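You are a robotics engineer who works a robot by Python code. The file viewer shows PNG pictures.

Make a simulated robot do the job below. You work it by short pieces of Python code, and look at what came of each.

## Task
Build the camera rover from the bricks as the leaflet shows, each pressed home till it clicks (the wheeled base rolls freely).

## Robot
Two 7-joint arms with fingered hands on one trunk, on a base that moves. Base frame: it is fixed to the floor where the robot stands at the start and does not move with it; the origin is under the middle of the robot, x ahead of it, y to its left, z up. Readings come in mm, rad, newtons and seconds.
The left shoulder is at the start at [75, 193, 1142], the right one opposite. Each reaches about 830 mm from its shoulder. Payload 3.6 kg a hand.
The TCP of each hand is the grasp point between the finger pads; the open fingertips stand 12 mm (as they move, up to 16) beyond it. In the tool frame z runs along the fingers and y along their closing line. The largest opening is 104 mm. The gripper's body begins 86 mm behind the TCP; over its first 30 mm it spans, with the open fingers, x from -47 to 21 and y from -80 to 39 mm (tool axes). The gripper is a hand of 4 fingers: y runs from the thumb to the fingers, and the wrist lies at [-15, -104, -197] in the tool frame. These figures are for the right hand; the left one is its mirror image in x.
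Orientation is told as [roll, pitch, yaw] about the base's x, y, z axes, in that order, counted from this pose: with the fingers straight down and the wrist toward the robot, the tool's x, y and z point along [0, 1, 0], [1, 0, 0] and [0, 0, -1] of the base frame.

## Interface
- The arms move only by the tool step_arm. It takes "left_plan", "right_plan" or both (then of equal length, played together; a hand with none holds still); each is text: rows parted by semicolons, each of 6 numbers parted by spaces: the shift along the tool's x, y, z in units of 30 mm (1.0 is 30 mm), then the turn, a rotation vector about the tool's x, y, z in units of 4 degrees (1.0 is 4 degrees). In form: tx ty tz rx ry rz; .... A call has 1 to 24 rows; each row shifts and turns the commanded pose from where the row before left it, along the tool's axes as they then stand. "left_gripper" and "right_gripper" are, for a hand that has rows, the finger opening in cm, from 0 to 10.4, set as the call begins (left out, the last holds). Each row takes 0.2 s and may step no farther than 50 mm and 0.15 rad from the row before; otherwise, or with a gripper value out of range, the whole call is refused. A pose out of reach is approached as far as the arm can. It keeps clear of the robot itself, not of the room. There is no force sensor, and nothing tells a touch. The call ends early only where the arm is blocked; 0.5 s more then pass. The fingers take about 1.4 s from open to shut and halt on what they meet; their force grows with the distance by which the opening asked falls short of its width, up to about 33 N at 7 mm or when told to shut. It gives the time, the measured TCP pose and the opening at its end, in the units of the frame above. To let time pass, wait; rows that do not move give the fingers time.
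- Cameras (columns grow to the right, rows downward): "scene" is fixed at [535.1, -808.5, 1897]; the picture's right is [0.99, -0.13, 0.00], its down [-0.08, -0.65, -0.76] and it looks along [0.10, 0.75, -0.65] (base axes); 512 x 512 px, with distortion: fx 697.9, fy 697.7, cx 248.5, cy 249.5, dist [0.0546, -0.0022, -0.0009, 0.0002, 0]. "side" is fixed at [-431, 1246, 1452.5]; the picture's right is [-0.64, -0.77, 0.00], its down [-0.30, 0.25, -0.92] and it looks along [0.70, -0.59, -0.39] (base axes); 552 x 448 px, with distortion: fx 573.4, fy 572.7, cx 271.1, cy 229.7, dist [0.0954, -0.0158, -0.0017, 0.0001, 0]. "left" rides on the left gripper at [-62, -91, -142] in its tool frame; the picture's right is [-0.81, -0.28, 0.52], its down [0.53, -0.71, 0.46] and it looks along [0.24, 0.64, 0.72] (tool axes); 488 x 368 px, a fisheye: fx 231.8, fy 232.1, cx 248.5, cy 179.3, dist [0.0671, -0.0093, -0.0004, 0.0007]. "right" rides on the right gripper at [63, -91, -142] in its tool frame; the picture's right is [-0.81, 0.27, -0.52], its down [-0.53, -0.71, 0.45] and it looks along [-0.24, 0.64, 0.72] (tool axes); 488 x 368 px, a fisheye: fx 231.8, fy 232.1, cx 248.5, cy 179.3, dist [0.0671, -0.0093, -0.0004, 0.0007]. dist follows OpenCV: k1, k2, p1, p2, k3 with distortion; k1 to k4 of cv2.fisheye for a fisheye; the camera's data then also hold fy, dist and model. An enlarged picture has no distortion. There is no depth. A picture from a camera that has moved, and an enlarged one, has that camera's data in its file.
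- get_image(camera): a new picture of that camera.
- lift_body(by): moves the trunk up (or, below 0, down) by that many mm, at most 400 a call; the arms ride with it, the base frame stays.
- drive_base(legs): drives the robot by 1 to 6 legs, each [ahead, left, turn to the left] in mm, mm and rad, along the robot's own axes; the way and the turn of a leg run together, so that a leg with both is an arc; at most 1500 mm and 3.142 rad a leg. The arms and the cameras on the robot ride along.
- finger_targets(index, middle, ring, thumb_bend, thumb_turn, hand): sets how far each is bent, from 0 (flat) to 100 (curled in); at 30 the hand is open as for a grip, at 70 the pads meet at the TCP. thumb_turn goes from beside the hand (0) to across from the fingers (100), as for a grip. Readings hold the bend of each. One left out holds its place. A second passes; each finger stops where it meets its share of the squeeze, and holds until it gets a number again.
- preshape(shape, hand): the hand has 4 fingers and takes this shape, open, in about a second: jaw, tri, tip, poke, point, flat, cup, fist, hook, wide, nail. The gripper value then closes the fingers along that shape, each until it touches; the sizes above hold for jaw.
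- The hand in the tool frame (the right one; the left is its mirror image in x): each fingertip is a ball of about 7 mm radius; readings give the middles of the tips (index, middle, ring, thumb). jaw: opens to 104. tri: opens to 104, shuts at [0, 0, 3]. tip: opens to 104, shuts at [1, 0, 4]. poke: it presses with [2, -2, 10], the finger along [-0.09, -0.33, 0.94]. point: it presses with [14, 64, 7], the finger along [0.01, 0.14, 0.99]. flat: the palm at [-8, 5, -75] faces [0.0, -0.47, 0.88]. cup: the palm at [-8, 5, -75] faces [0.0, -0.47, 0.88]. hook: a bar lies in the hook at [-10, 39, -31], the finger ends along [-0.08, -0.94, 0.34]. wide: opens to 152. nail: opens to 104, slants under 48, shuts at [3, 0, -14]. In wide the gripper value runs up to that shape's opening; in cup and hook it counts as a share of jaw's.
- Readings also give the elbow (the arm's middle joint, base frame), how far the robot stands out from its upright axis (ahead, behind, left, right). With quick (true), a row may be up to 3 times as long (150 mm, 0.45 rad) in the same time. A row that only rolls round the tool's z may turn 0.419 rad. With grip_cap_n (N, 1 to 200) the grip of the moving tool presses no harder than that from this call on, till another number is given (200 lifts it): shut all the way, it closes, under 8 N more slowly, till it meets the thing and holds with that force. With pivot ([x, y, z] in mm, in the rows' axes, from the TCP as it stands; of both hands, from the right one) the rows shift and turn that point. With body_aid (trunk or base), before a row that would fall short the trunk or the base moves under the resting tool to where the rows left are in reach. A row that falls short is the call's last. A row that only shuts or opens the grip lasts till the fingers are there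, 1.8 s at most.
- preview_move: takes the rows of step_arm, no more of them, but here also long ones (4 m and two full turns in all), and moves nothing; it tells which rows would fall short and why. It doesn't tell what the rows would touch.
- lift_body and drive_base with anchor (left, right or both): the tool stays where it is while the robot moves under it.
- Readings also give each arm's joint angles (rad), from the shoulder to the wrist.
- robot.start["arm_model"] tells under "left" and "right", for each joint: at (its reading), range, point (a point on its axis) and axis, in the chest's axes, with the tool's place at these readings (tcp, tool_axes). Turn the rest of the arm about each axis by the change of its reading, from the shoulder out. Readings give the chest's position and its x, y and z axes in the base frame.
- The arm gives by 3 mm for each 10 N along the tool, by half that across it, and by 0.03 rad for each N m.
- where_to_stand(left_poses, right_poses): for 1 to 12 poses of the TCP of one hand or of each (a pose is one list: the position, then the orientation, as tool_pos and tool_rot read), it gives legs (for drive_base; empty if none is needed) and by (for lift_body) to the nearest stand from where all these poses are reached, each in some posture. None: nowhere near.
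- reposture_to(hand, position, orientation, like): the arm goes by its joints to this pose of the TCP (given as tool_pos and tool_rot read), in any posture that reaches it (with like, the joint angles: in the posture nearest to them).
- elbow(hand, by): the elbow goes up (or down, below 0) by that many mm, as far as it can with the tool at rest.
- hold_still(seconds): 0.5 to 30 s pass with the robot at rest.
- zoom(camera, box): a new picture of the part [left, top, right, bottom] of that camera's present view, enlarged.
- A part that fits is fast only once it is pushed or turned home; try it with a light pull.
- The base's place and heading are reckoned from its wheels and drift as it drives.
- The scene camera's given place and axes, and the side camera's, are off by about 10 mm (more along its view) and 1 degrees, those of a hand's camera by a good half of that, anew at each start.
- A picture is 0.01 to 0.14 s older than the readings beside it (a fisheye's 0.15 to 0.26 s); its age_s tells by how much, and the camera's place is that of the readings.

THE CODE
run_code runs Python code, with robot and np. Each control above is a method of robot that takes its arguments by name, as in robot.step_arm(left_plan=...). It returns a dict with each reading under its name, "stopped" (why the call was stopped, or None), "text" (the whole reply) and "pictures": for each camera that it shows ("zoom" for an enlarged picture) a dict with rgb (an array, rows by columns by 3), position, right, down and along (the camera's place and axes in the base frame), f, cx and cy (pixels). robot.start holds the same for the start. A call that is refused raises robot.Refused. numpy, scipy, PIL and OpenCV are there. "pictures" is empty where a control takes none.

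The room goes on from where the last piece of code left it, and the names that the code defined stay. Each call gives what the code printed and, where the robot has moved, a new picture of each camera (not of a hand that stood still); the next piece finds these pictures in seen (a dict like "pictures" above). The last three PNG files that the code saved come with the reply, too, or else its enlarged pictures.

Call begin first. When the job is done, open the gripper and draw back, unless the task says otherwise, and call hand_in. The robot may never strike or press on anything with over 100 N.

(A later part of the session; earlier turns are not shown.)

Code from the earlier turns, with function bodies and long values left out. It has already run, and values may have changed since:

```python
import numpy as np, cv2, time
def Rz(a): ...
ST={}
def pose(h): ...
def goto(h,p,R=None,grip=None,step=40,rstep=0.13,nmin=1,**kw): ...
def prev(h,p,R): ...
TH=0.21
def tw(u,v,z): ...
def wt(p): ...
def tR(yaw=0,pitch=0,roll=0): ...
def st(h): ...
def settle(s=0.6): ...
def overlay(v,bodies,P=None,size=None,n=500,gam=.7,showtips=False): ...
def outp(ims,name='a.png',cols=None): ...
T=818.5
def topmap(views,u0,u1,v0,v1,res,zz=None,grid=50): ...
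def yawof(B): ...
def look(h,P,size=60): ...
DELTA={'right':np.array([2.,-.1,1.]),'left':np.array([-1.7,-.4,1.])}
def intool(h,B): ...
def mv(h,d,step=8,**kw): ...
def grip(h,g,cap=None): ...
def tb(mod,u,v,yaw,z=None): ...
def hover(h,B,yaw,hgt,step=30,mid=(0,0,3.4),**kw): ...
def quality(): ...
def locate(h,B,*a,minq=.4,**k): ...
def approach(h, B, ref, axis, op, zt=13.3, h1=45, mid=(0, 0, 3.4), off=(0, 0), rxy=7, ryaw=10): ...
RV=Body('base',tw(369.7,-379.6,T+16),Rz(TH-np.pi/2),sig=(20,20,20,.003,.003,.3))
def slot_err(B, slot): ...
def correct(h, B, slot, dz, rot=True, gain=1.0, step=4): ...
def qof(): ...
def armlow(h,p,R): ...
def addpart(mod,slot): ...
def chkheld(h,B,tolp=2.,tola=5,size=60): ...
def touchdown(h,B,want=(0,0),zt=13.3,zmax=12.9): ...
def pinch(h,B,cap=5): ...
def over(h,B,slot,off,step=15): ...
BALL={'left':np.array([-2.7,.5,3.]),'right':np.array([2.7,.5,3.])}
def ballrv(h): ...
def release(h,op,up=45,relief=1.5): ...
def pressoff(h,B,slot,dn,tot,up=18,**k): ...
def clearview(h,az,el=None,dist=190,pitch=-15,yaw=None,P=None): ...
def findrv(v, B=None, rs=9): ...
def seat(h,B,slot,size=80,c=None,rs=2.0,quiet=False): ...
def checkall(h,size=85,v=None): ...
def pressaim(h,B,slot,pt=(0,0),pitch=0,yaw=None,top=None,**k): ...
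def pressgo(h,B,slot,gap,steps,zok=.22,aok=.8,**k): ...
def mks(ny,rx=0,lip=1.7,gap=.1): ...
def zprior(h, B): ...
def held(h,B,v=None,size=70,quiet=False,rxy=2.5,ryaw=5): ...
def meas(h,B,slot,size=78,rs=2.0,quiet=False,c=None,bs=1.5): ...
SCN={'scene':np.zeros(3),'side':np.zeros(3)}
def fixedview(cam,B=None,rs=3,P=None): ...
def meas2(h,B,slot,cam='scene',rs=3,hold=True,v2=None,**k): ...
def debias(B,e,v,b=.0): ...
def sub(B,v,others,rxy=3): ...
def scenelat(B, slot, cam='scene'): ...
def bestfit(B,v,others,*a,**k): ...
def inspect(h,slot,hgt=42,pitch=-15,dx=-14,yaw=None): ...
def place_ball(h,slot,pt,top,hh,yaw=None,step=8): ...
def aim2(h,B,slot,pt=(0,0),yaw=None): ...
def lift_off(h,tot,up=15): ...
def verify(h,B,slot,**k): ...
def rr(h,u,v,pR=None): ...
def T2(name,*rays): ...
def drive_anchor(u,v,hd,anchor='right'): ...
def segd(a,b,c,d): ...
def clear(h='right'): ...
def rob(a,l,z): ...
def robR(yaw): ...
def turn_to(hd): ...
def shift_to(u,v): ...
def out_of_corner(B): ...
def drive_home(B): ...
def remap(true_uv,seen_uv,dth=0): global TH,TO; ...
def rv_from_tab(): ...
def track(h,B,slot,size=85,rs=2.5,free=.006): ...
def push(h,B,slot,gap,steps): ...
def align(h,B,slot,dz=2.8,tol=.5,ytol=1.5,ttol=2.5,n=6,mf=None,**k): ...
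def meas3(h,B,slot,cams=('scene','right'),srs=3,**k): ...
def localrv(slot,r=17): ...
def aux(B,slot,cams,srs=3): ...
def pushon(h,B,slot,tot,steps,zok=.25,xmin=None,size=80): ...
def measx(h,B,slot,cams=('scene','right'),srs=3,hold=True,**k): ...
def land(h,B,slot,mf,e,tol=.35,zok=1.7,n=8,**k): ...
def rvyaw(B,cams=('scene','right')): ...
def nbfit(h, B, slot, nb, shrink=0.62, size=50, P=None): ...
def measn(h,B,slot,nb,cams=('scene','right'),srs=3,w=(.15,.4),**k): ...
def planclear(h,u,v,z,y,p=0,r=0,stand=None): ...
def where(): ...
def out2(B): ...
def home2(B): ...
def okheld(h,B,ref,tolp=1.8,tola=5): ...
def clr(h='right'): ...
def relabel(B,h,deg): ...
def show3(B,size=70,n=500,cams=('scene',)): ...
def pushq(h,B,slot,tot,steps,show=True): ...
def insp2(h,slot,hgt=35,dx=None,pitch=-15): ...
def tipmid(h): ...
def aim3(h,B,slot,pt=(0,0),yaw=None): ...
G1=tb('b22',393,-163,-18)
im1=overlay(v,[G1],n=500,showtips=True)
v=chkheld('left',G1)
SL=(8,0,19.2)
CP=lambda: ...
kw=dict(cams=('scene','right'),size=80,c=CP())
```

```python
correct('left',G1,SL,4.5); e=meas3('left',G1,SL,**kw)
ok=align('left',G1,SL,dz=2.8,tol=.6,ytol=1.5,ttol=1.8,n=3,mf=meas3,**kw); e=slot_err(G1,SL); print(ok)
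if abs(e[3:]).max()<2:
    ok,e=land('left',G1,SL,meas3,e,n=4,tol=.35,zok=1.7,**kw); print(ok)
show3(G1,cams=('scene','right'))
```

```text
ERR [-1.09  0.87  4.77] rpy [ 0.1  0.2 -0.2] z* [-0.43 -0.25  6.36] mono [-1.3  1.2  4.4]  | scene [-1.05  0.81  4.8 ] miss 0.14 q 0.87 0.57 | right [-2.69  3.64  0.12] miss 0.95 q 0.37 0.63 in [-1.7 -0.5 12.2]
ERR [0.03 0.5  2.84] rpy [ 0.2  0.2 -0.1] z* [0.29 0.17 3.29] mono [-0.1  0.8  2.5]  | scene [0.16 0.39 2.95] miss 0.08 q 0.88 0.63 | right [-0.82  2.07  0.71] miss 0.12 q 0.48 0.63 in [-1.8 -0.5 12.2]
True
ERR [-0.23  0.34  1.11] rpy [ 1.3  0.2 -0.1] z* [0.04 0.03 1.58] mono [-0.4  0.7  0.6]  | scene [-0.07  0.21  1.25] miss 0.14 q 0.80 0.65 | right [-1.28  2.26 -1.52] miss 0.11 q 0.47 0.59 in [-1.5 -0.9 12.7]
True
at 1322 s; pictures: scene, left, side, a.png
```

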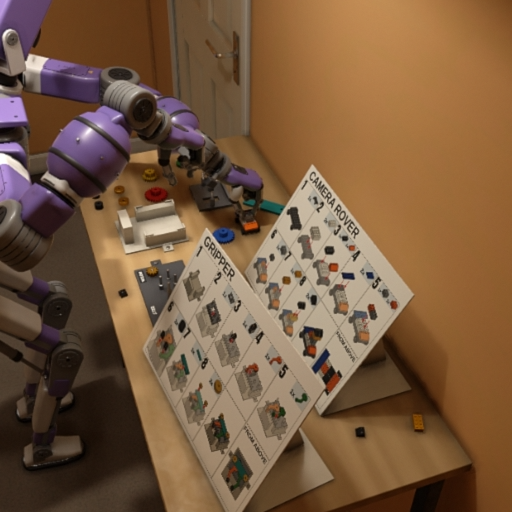

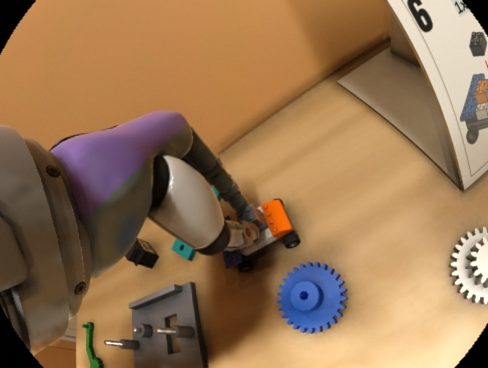

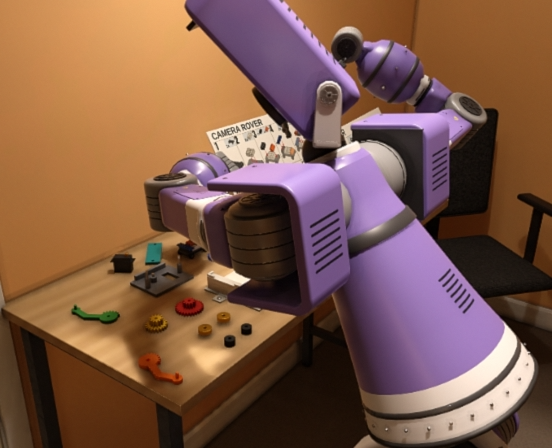

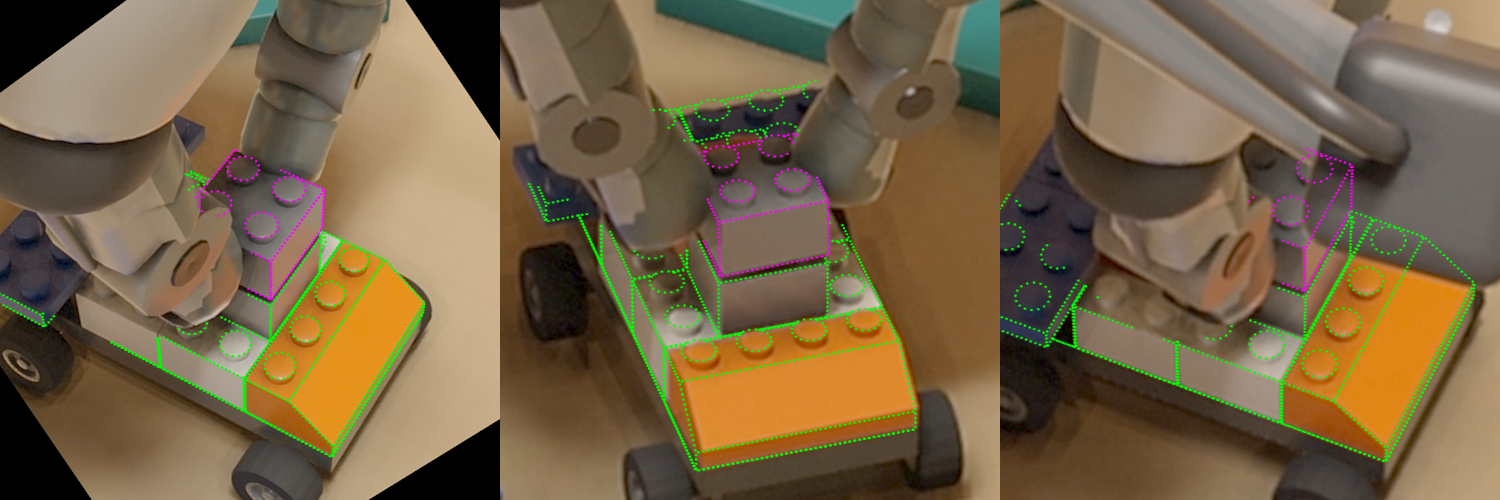

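```python
grip('left',27); mv('left',(0,0,10),step=2.5); mv('left',(0,0,20),step=8)
z,e,qs=seat('left',G1,SL,size=80,c=CP(),rs=4); x,txt=aux(G1,SL,('scene',)); print(x,txt); im0=overlay(LV,[RV,G1],n=500,gam=.55)
assert abs(z[:2]).max()<.4 and z[2]<1.9
grip('left',0,5); gap=aim3('left',G1,SL,(0,.5))
P=RV.p+RV.R@(np.array(SL)+[0,0,8])-SCN['scene']; outp([im0,overlay(LV,[RV,G1],n=500,gam=.55),look('scene',P,70).virt(P,50,500,.55).rgb])
```

```text
opening 27.7 tips [0.0, 21.1, 3.2] [-0.4, -20.4, 2.8]
z* [-0.05 -0.03  1.69] rpy [2.6 0.3 0.4] q 0.72 0.91 RV [ 366.3 -400.5  835.7] -91.6 intool [-2.  -1.8 42.7]
[-0.23  0.26  1.2 ]  | scene [-0.19  0.2   1.28] miss 0.05 q 0.85 0.53
 opening 0.1 tips [-3.0, 3.4, 4.2] [0.3, -7.3, 2.9]
ball [-0.28  2.94 12.35] q 0.74
pair [-0.3  1.  23.6] [-3.0, 3.4, 4.2] [0.3, -7.3, 2.9]
at 1333 s; pictures: scene, left, side, a.png
```

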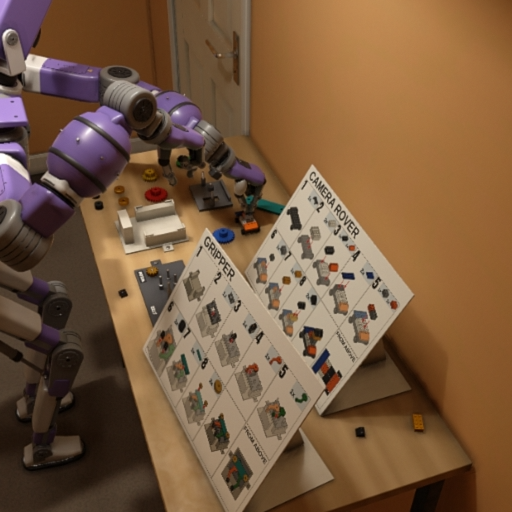

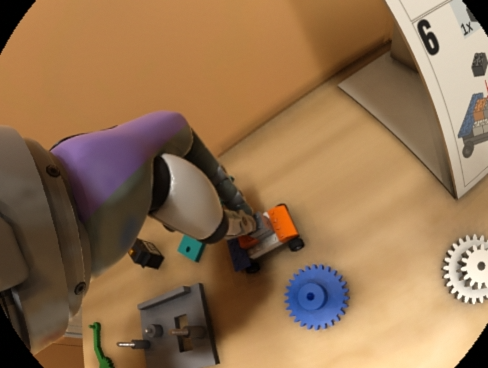

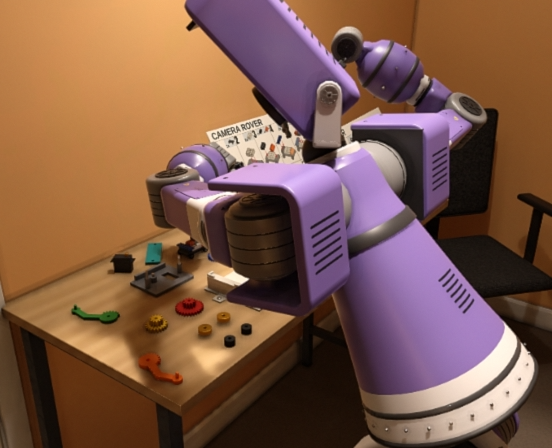

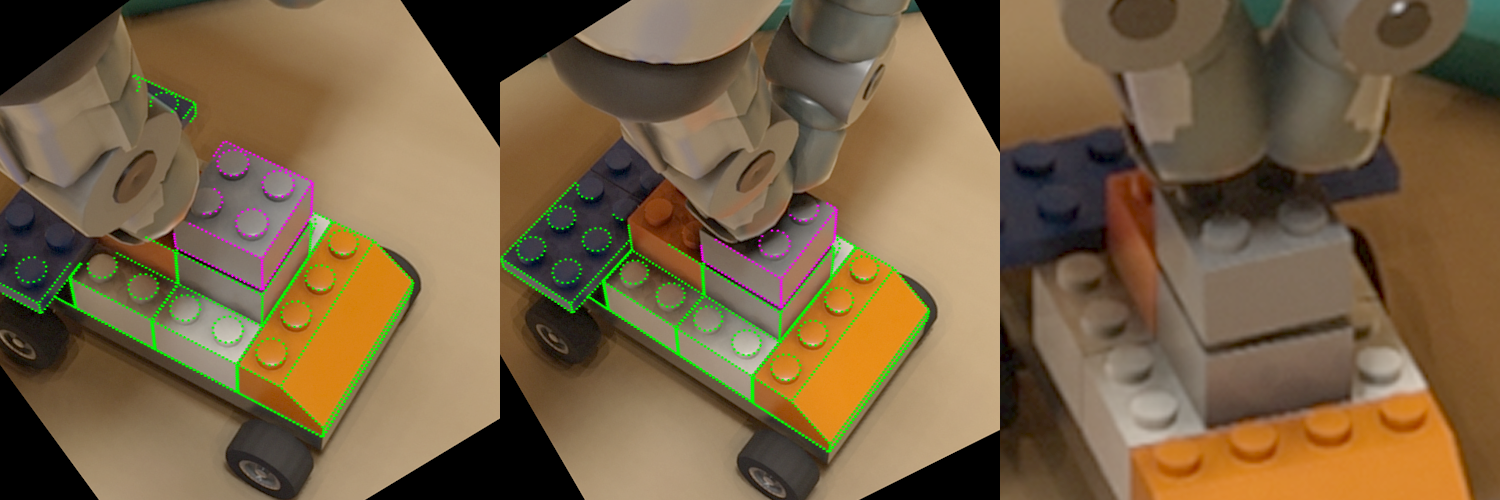

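```python
mv('left',(0,0,-gap),step=2); tot=pushq('left',G1,SL,0,[2,3,3,3,2.5])
```

```text
2 ball [-0.4  2.2 19.3] q 0.73 tilt 0.5 [-3.0, 3.4, 4.2] [0.3, -7.3, 2.9]
5 ball [-0.5  2.5 18.6] q 0.74 tilt 0.5 [-3.0, 3.4, 4.2] [0.3, -7.3, 2.9]
8 ball [-1.2  2.5 17.7] q 0.73 tilt 0.4 [-3.0, 3.4, 4.2] [0.3, -7.3, 2.9]
11 ball [-0.6  2.4 17.2] q 0.73 tilt 1.0 [-2.6, 3.7, 4.4] [0.3, -7.3, 2.9]
13.5 ball [-0.6  2.5 17.1] q 0.72 tilt 0.9 [-2.6, 3.7, 4.4] [0.3, -7.3, 2.9]
at 1340 s; pictures: scene, left, side, a.png
```

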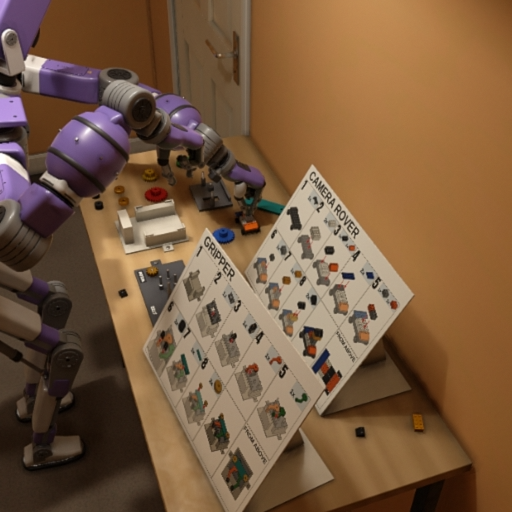

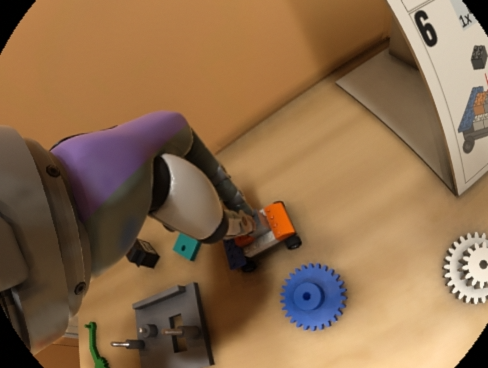

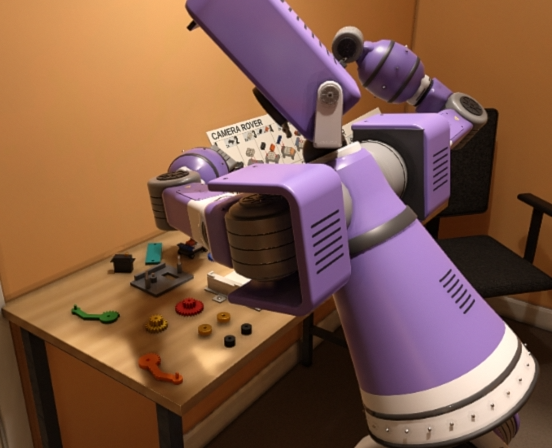

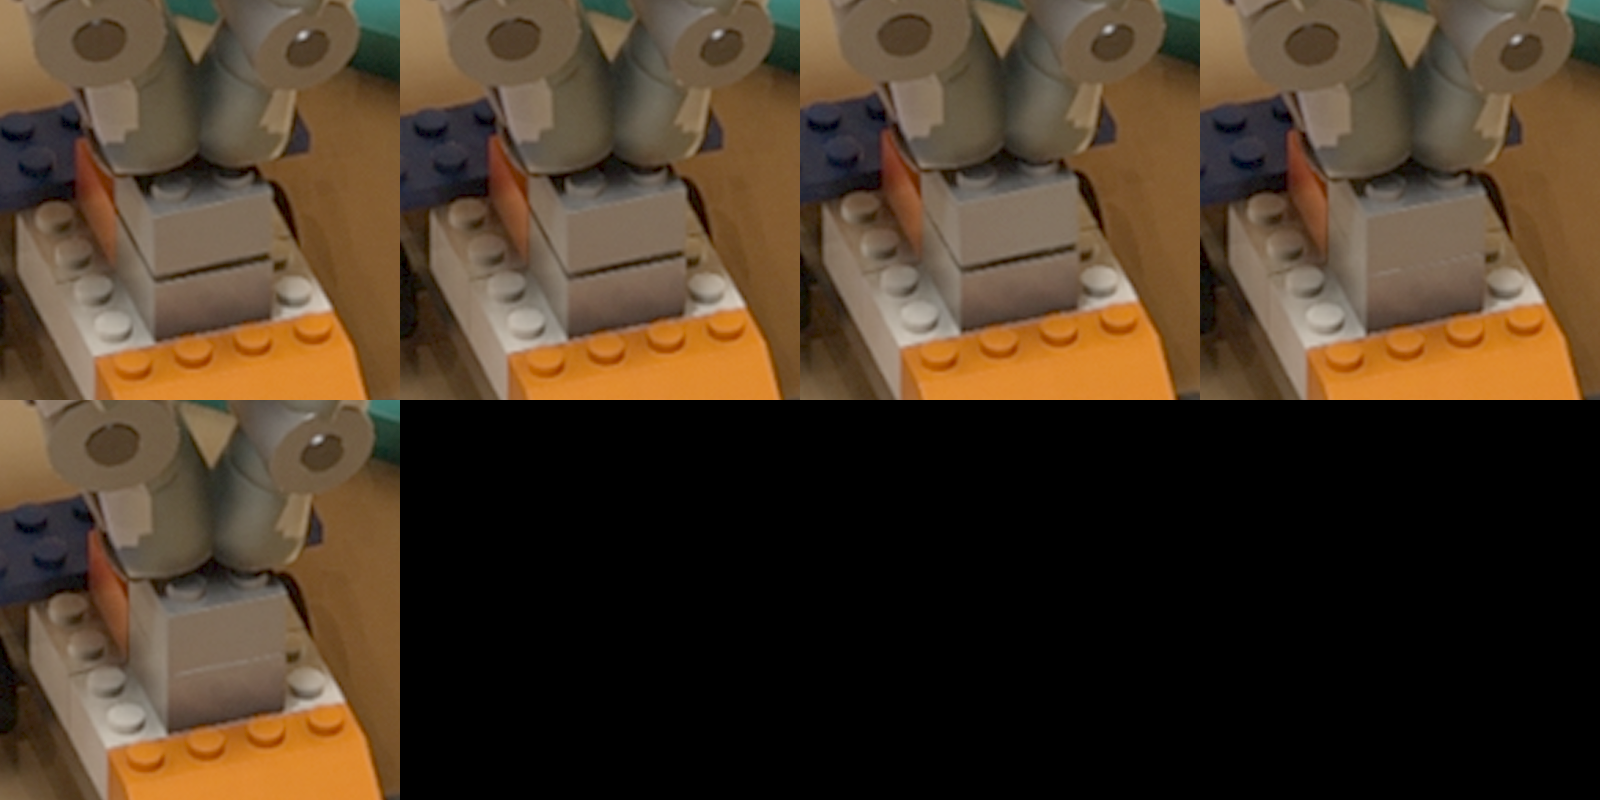

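```python
lift_off('left',tot)
addpart('b22',SL); inspect('left',(0,0,19.2),hgt=30,dx=-22,pitch=-22); st('left')
Bs=checkall('left',size=90); print(wt(RV.p),yawof(RV))
outp([overlay(LV,[RV],n=700,gam=.55),LV.virt(RV.p+RV.R@np.array([0,0,16]),48,700,.5).rgb])
```

```text
left tab [ 375.3  -380.79  895.5 ] ypr [ -1.38 -22.12  -0.52] open 0.1 elb [ 149.95  -82.15 1075.1 ] q [1.89, -0.127, -1.663, 1.333, 0.346, -1.403, 1.611]
  base [0. 0. 0.] z* [0.   0.   0.02] rpy [-0.   0.1 -0.1] (np.int64(62), 64)
  b24 [-8.  0.  0.] z* [-0.03 -0.01 -0.03] rpy [ 0.1 -0.4 -0.1] (np.int64(89), 103)
  b24 [8. 0. 0.] z* [ 0.49  0.12 -0.05] rpy [ 0.2 -1.  -1.1] (np.int64(118), 127)
  s24 [24.  0.  0.] z* [-0.05 -0.01  0.03] rpy [0.1 0.5 0. ] (np.int64(294), 334)
  b24 [-24.   0.   0.] z* [ 0.05  0.03 -0.08] rpy [0.2 0.  0.3] (np.int64(20), 20)
  p23 [-24.   12.    9.6] z* [ 0.02  0.01 -0.09] rpy [-0.1 -0.5 -0.1] (np.int64(182), 216)
  p23 [-24.  -12.    9.6] z* [-0.02 -0.01 -0.03] rpy [-0.  -0.4 -0.3] (np.int64(238), 275)
  b22 [-8.   0.   9.6] z* [-0.12 -0.04  0.21] rpy [ 0.5  0.3 -0. ] (np.int64(157), 181)
  b22 [8.  0.  9.6] z* [0.19 0.05 0.45] rpy [ 2.  -0.3  0.3] (np.int64(72), 98)
  b22 [ 8.   0.  19.2] z* [0.08 0.02 0.05] rpy [ 0.2 -0.3 -0.2] (np.int64(209), 242)
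[ 366.58 -402.26  834.94] -91.57707243156865
at 1348 s; pictures: scene, left, side, a.png
```

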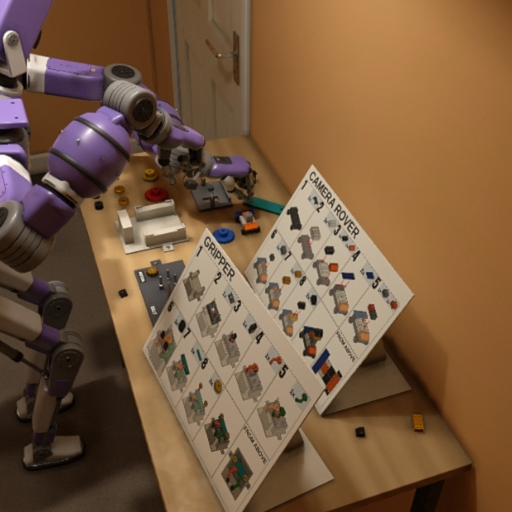

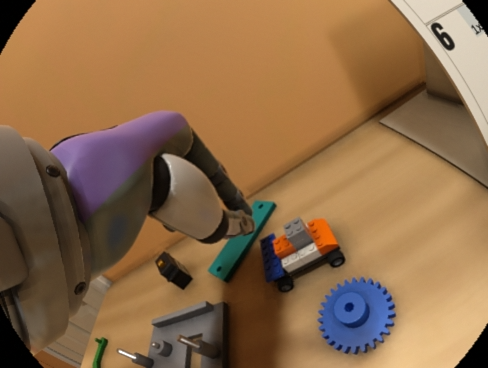

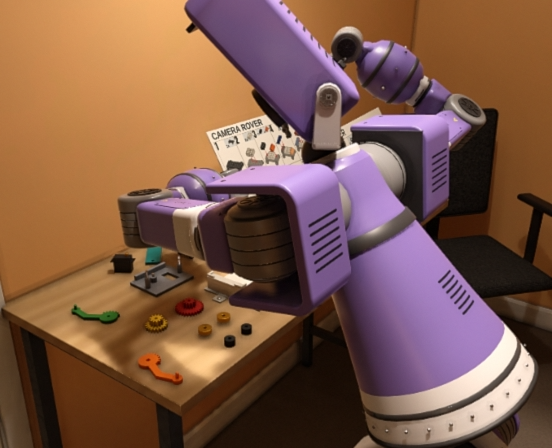

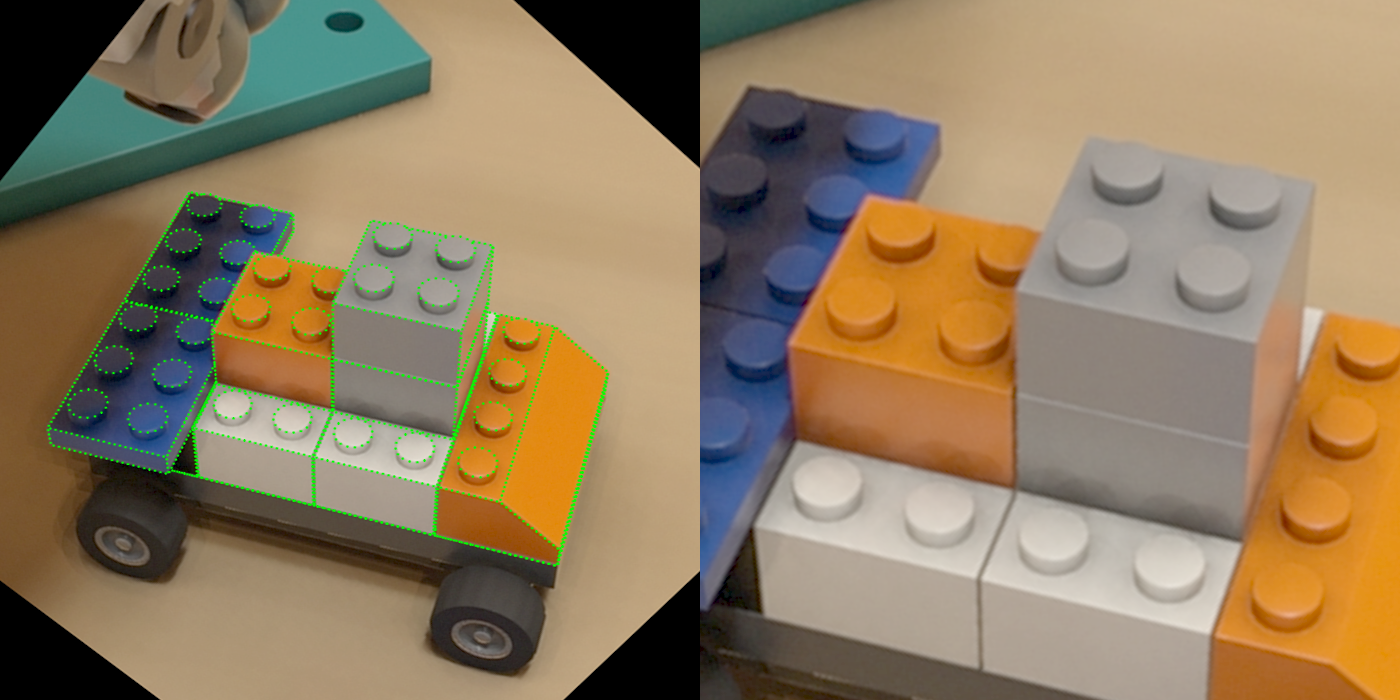

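```python
RVtab=(wt(RV.p),yawof(RV))
goto('left',tw(350,-330,980),tR(0),step=25); goto('left',rob(440,235,1080),robR(0),step=30); settle(.5); st('left')
goto('right',rob(430,-270,1160),robR(15),step=15); settle(.5); st('right')
shift_to(-470,-300); settle(.5); st('right')
```

```text
left tab [ 214.77   31.9  1080.2 ] ypr [ 0.51 -0.29  0.11] open 0.1 elb [ -23.89  273.71 1158.2 ] q [2.089, 1.227, -1.04, 2.304, 1.353, -1.644, 1.014]
right tab [ 210.06 -473.6  1161.7 ] ypr [15.41  0.4   0.06] open 25.5 elb [ -25.08 -686.54 1167.  ] q [2.108, 1.23, -0.785, 2.059, 1.611, -1.731, 0.555]
robot [-471. -300.    0.] -0.0
right tab [ -38.21 -571.77 1160.5 ] ypr [15.06  0.23  0.06] open 25.5 elb [-274.7 -780.4 1167.9] q [2.108, 1.23, -0.785, 2.059, 1.611, -1.731, 0.555]
at 1358 s; pictures: scene, right, left, side
```

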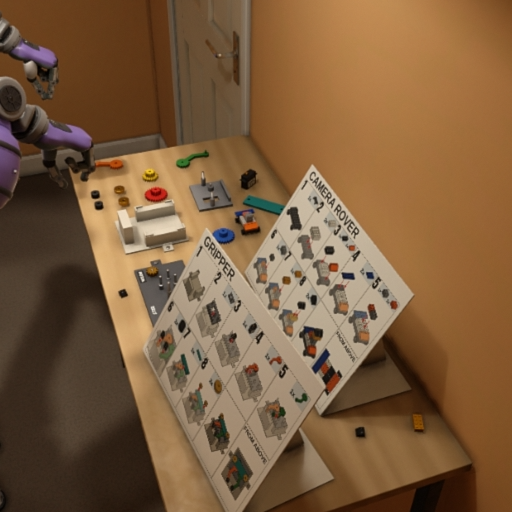

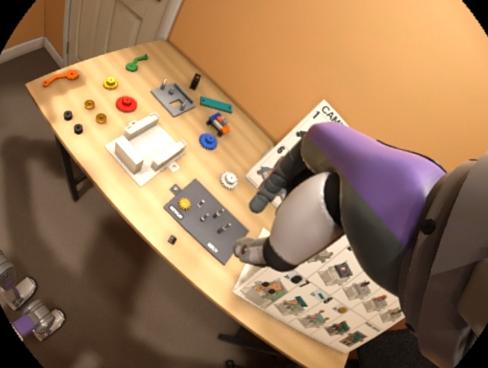

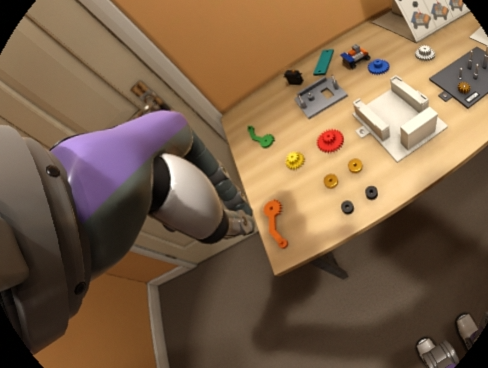

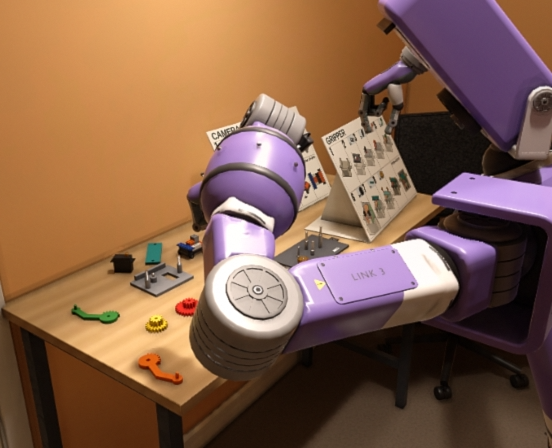

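```python
goto('right',rob(430,-270,1175),robR(15),step=25)
shift_to(-470,-1000); turn_to(40); shift_to(-370,-1160); settle(.5); clear()
goto('right',tw(330,-1240,1150),tR(75),step=25); clear()
goto('right',tw(350,-1210,1060),tR(85),step=20); settle(); st('right'); clear()
vs=[look('right',tw(u,v,T),260) for u,v in[(200,-1100),(420,-1060)]]
outp([topmap(vs,0,560,-1250,-900,.6)])
```

```text
robot [ -476. -1030.     0.] -0.6
robot [ -370. -1157.     0.] 40.0
  clear: upper 306 fore 275 wrist-hand 110 cam 293 | elbow [   95. -1393.  1173.] wrist [   88. -1185.  1373.]
  clear: upper 310 fore 299 wrist-hand 185 cam 286 | elbow [   93. -1397.  1171.] wrist [  317. -1347.  1347.]
right tab [  349.95 -1208.27  1058.1 ] ypr [85.19  0.   -0.11] open 25.5 elb [  100.37 -1379.21  1133.6 ] q [1.876, 1.157, -0.696, 0.981, 1.66, -1.717, -0.944]
  clear: upper 283 fore 252 wrist-hand 172 cam 220 | elbow [  102. -1380.  1134.] wrist [  356. -1313.  1256.]
at 1375 s; pictures: scene, right, left, side, a.png
```

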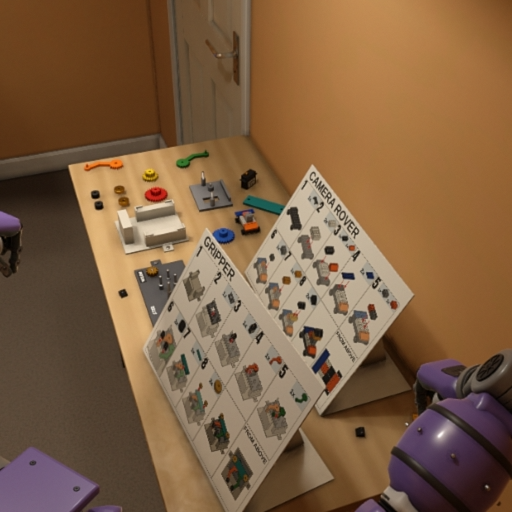

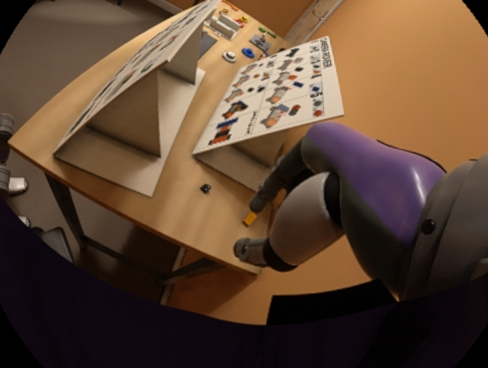

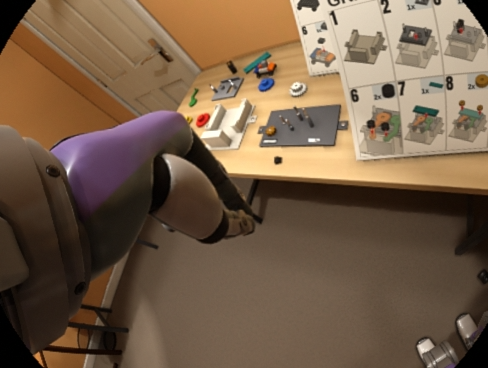

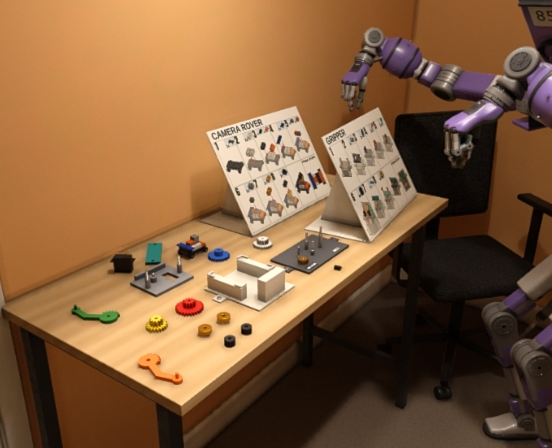

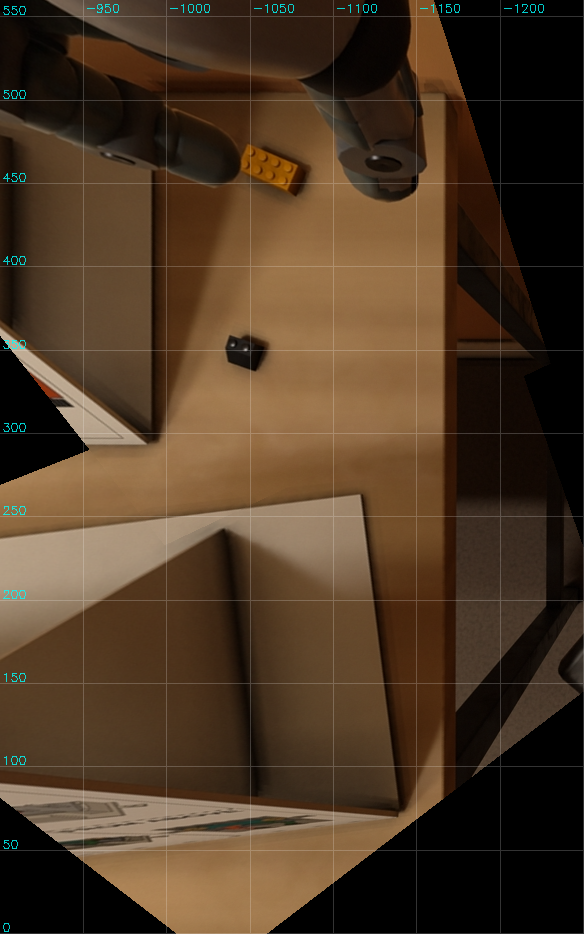

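```python
remap((352,-1039),(348,-1049),0); where()
Y=tb('b24',461,-1056,67-90); v=locate('right',Y,rxy=6,ryaw=7.5,minq=.3); print(Y.desc())
def handpts(P,R):
    C=[(x,y,z) for x in(-47,24) for y in(-80,45) for z in(-86,-130)]+[(-35,30,-50),(10,50,-45),(63,-91,-142),(-60,-104,-197),(-15,-50,-220)]
    return np.array([wt(P+R@np.array(c,float)) for c in C])
for a in[(461,-1056,T+22,67,0,-20),(461,-1056,T+22,67,-10,-20),(405,-1070,T+22,67,0,-20),(405,-1070,T+12,67,0,0)]:
    planclear('right',*a); H=handpts(tw(*a[:3]),tR(*a[3:])); print('    max u %.0f max v %.0f'%(H[:,0].max(),H[:,1].max()))
    print('   ',prev('right',tw(*a[:3]),tR(*a[3:])).split('\n')[0][:150])
```

```text
frame [245.33 835.08   0.  ] 0.1820747319680907
robot [ -366. -1147.     0.] 40.0
 fit: ['r/0: 291 of 352']
tab [  459.15 -1056.96   819.77] yaw -23.37 pitch -0.03 roll 0.01
(461, -1056, 840.5, 67, 0, -20) None err 0.0 q4 0.78 marg 0.75 upper 155 fore 95 hand 123 cam 120 elb [  115. -1266.  1048.] wr [  371. -1131.  1031.]
    max u 492 max v -988
    every row is in reach
(461, -1056, 840.5, 67, -10, -20) None err 0.0 q4 0.91 marg 0.88 upper 185 fore 120 hand 135 cam 135 elb [  106. -1299.  1031.] wr [  359. -1160.  1010.]
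    max u 485 max v -1007
    every row is in reach
(405, -1070, 840.5, 67, 0, -20) None err 0.0 q4 1.25 marg 1.15 upper 226 fore 104 hand 116 cam 120 elb [  100. -1338.  1040.] wr [  315. -1145.  1031.]
    max u 436 max v -1002
    every row is in reach
(405, -1070, 830.5, 67, 0, 0) None err 0.0 q4 0.78 marg 0.74 upper 174 fore 122 hand 126 cam 146 elb [  113. -1287.  1045.] wr [  378. -1172.  1028.]
    max u 466 max v -1019
    every row is in reach
at 1375 s; pictures: scene, side, 2839_zoom.png
```

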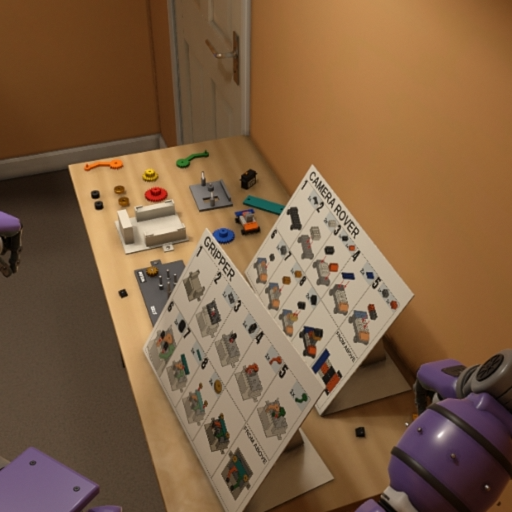

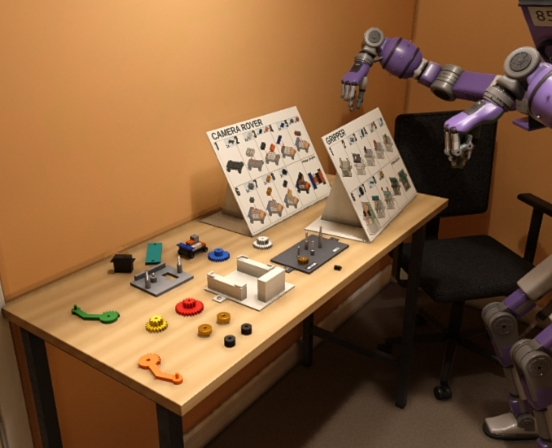

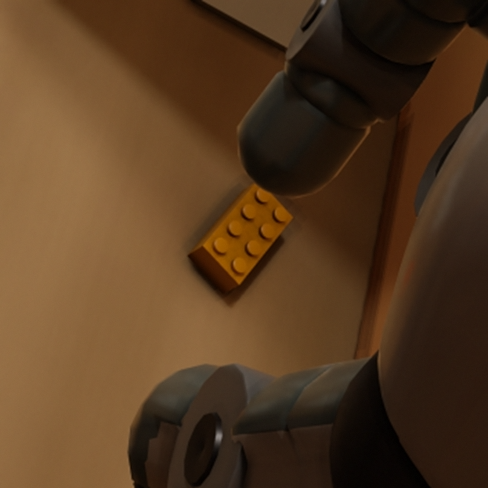

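```python
RD=tR(67,-8,-18); BALL['right']=np.array([1.0,0,3.])
def ballto(h,P,R,step=12,**k): goto(h,np.array(P)-R@(BALL[h]+DELTA[h]),R,step=step,**k); settle(.5)
def ballin(h,B): p,R=pose(h); return B.R.T@(p+R@(BALL[h]+DELTA[h])-B.p)
goto('right',tw(400,-1150,960),tR(76,-8,-10),step=18,grip=0,grip_cap_n=5); clear()
ballto('right',Y.p+[0,0,60],RD); clear(); v=locate('right',Y,rxy=5,ryaw=5); print(Y.desc(),ballin('right',Y))
ballto('right',Y.p+[0,0,27],RD,step=8); clear(); v=locate('right',Y,rxy=3,ryaw=2.5,minq=.3); print(Y.desc(),ballin('right',Y),ST['right_fingertips']); st('right')
outp([overlay(v,[Y],n=600,showtips=True)])
```

```text
clear: upper 286 fore 204 wrist-hand 171 cam 137 | elbow [   92. -1393.  1091.] wrist [  350. -1272.  1141.]
  clear: upper 189 fore 119 wrist-hand 127 cam 144 | elbow [  115. -1301.  1054.] wrist [  368. -1162.  1062.]
 fit: ['r/0: 351 of 407']
tab [  462.07 -1055.67   817.37] yaw -23.45 pitch -0.09 roll 0.07 [ 1.08 -1.76 64.63]
  clear: upper 177 fore 117 wrist-hand 135 cam 136 | elbow [  112. -1291.  1040.] wrist [  369. -1159.  1025.]
 fit: ['r/0: 261 of 333']
tab [  461.73 -1056.31   817.  ] yaw -23.24 pitch -0.15 roll 0.04 [ 0.74  0.01 26.09] [[2.9, 2.4, 3.8], [-9.0, -3.3, -57.1], [-25.0, -4.5, -63.7], [0.4, -7.0, 3.8]]
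right tab [  463.61 -1057.71   847.8 ] ypr [ 67.15  -7.79 -18.11] open 0.5 elb [  113.49 -1288.22  1037.  ] q [1.543, 0.848, -0.812, 0.853, 1.379, -0.77, -0.815]
at 1382 s; pictures: scene, right, side, a.png
```

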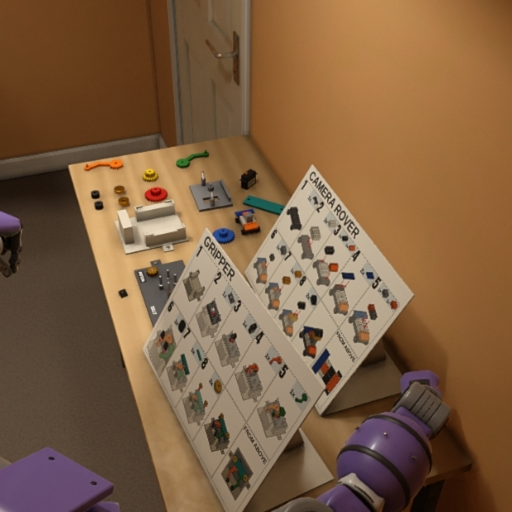

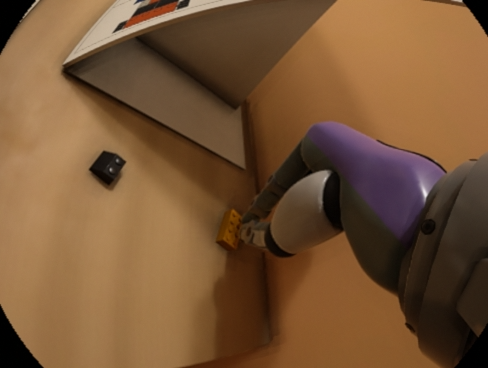

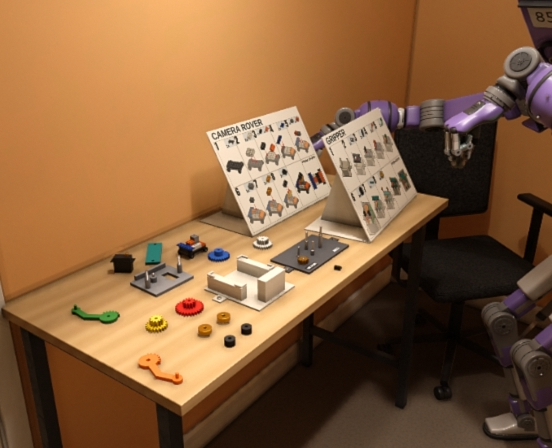

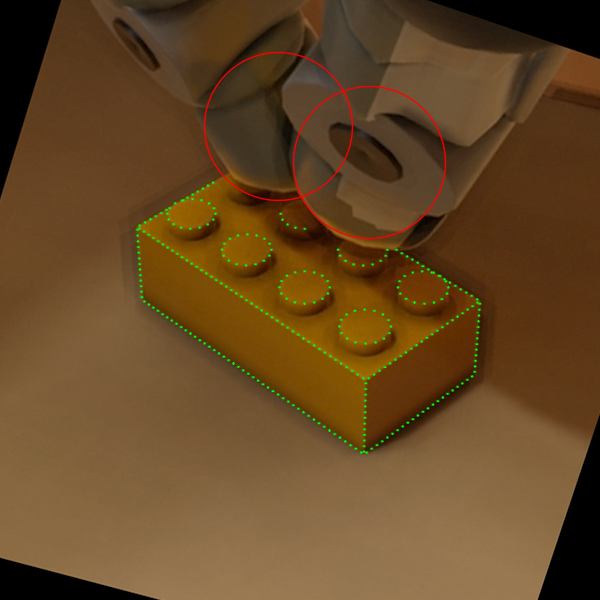

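```python
d=Rz(-TH)@Y.R@np.array([0,5,0.]); mv('right',d+[0,0,-3],step=3)
for i in range(4):
    mv('right',(0,0,-1.4)); v=locate('right',Y,rxy=2.5,ryaw=0,minq=.3,quiet=True); b=ballin('right',Y); print(b,ST['right_fingertips'][0],ST['right_fingertips'][3])
    if b[2]<20: break
im1=overlay(v,[Y],n=500,showtips=True)
mv('right',(-12,-2,0),step=2); Y.p=Y.p+Rz(TH)@np.array([-8,-1,0.]); v=locate('right',Y,rxy=9,ryaw=10,minq=.3,quiet=True); print(Y.desc(),ballin('right',Y))
outp([im1,overlay(v,[Y],n=500,showtips=True)])
```

```text
[ 1.03  4.89 22.51] [2.9, 2.4, 3.8] [0.4, -7.0, 3.8]
[-0.21  4.75 22.27] [2.9, 2.4, 3.8] [0.9, -7.1, 3.1]
[-0.37  4.74 22.  ] [2.9, 2.4, 3.8] [-0.7, -7.1, 2.7]
[-1.05  4.45 22.17] [2.9, 2.4, 3.8] [-0.7, -7.1, 2.7]
tab [  458.67 -1056.1    816.2 ] yaw -27.01 pitch -0.01 roll 0.02 [-8.39 -0.82 20.29]
at 1390 s; pictures: scene, right, side, a.png
```

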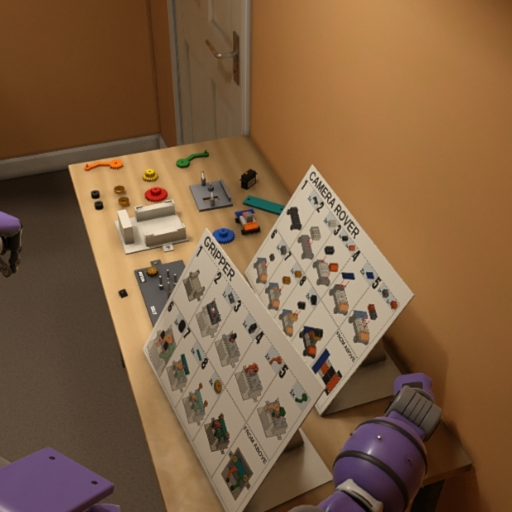

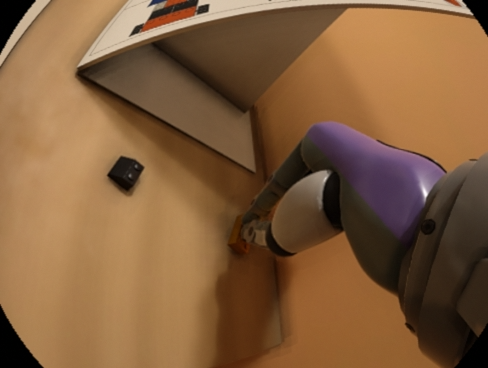

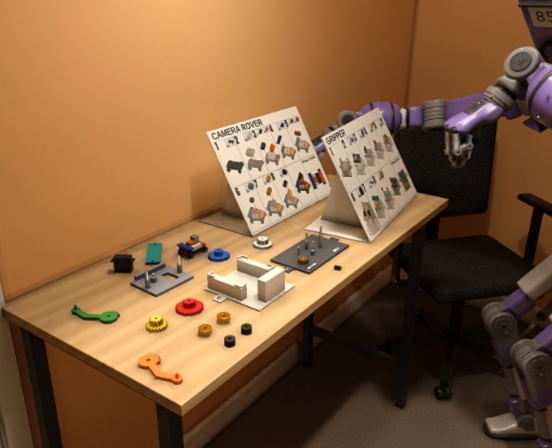

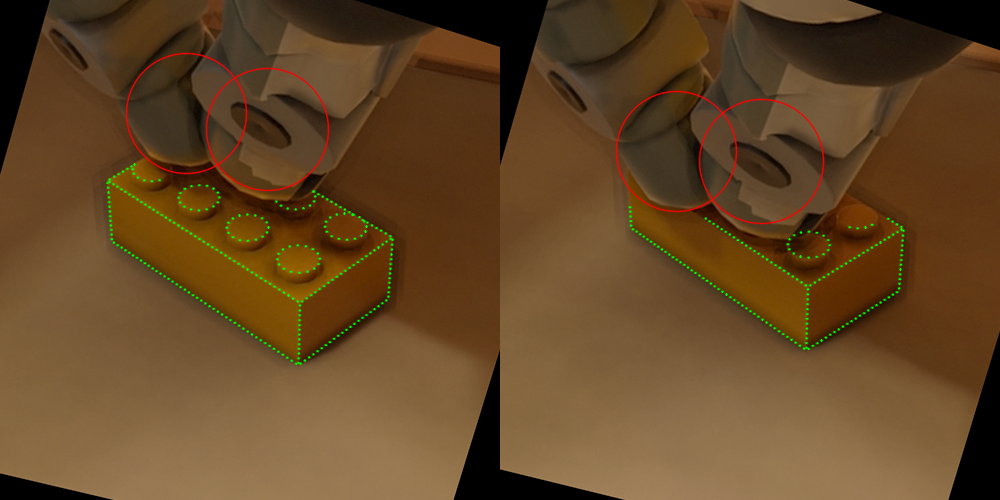

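```python
mv('right',(0,0,12),step=3); v=locate('right',Y,rxy=3,ryaw=5,minq=.3,quiet=True); print(Y.desc())
RD=tR(64,-5,-22); P=Y.p+Y.R@np.array([20,2,0.]); P[2]=T
H=handpts(P+[0,0,12]-RD@(BALL['right']+DELTA['right']),RD); print('max u',H[:,0].max(),'max v',H[:,1].max())
ballto('right',P+[0,0,30],RD,step=6); clear(); v=locate('right',Y,rxy=3,ryaw=2.5,minq=.3,quiet=True); b=ballin('right',Y); print(b)
mv('right',Rz(-TH)@Y.R@(np.array([20,2,16])-b),step=3); v=locate('right',Y,rxy=3,ryaw=2.5,minq=.3,quiet=True); b=ballin('right',Y); print(b); clear()
outp([overlay(v,[Y],n=600,showtips=True)])
```

```text
tab [  457.75 -1057.94   816.93] yaw -26.72 pitch -0.14 roll 0.04
max u 503.6744705414454 max v -1003.3378898898518
  clear: upper 173 fore 109 wrist-hand 136 cam 128 | elbow [  114. -1284.  1049.] wrist [  369. -1148.  1033.]
[19.27  0.3  32.19]
[21.47  3.1  15.15]
  clear: upper 162 fore 106 wrist-hand 140 cam 123 | elbow [  114. -1274.  1044.] wrist [  372. -1147.  1017.]
at 1395 s; pictures: scene, right, side, a.png
```

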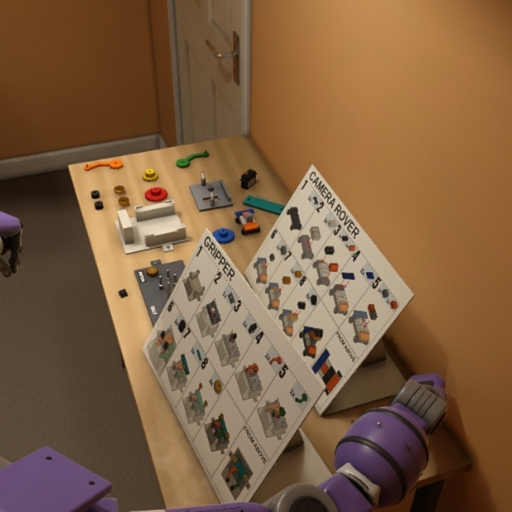

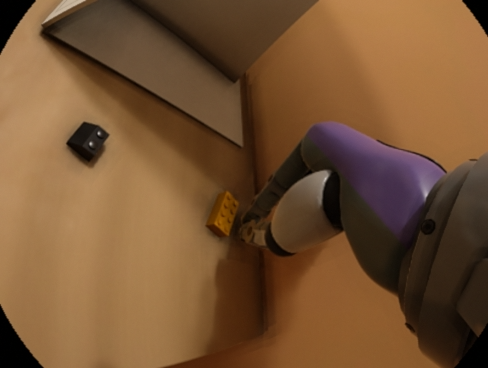

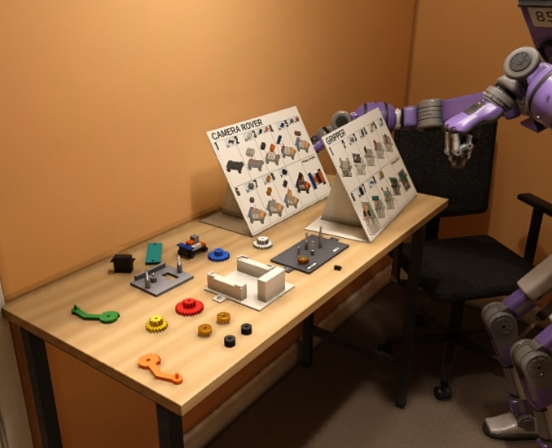

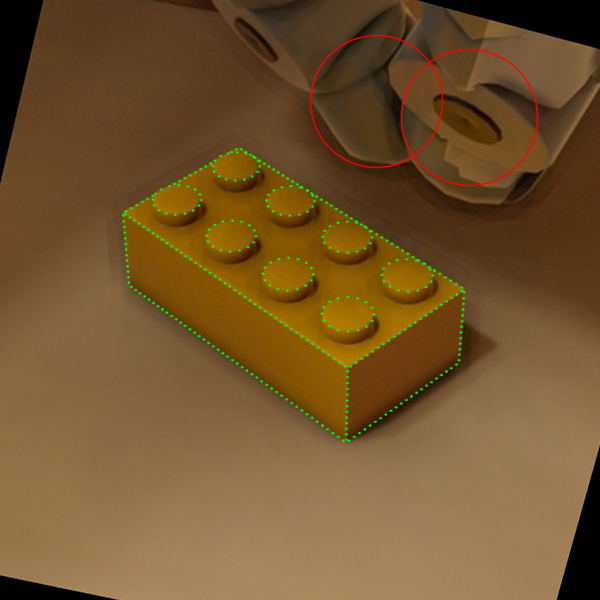

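```python
mv('right',Rz(-TH)@Y.R@np.array([-3,0,-3.3]),step=2); v=locate('right',Y,rxy=3,ryaw=2.5,minq=.3,quiet=True); print(ballin('right',Y))
mv('right',(-20,7,0),step=2.5); Y.p=Y.p+Rz(TH)@np.array([-17,6,0.]); v=locate('right',Y,rxy=7,ryaw=15,minq=.3,quiet=True); print(Y.desc(),ballin('right',Y),quality())
outp([overlay(v,[Y],n=600,showtips=True)])
```

```text
[18.79  3.95 11.41]
tab [  441.46 -1051.5    817.34] yaw -21.22 pitch -0.13 roll -0.00 [14.28  1.35 11.41] 0.7772020725388601
at 1399 s; pictures: scene, right, side, a.png
```

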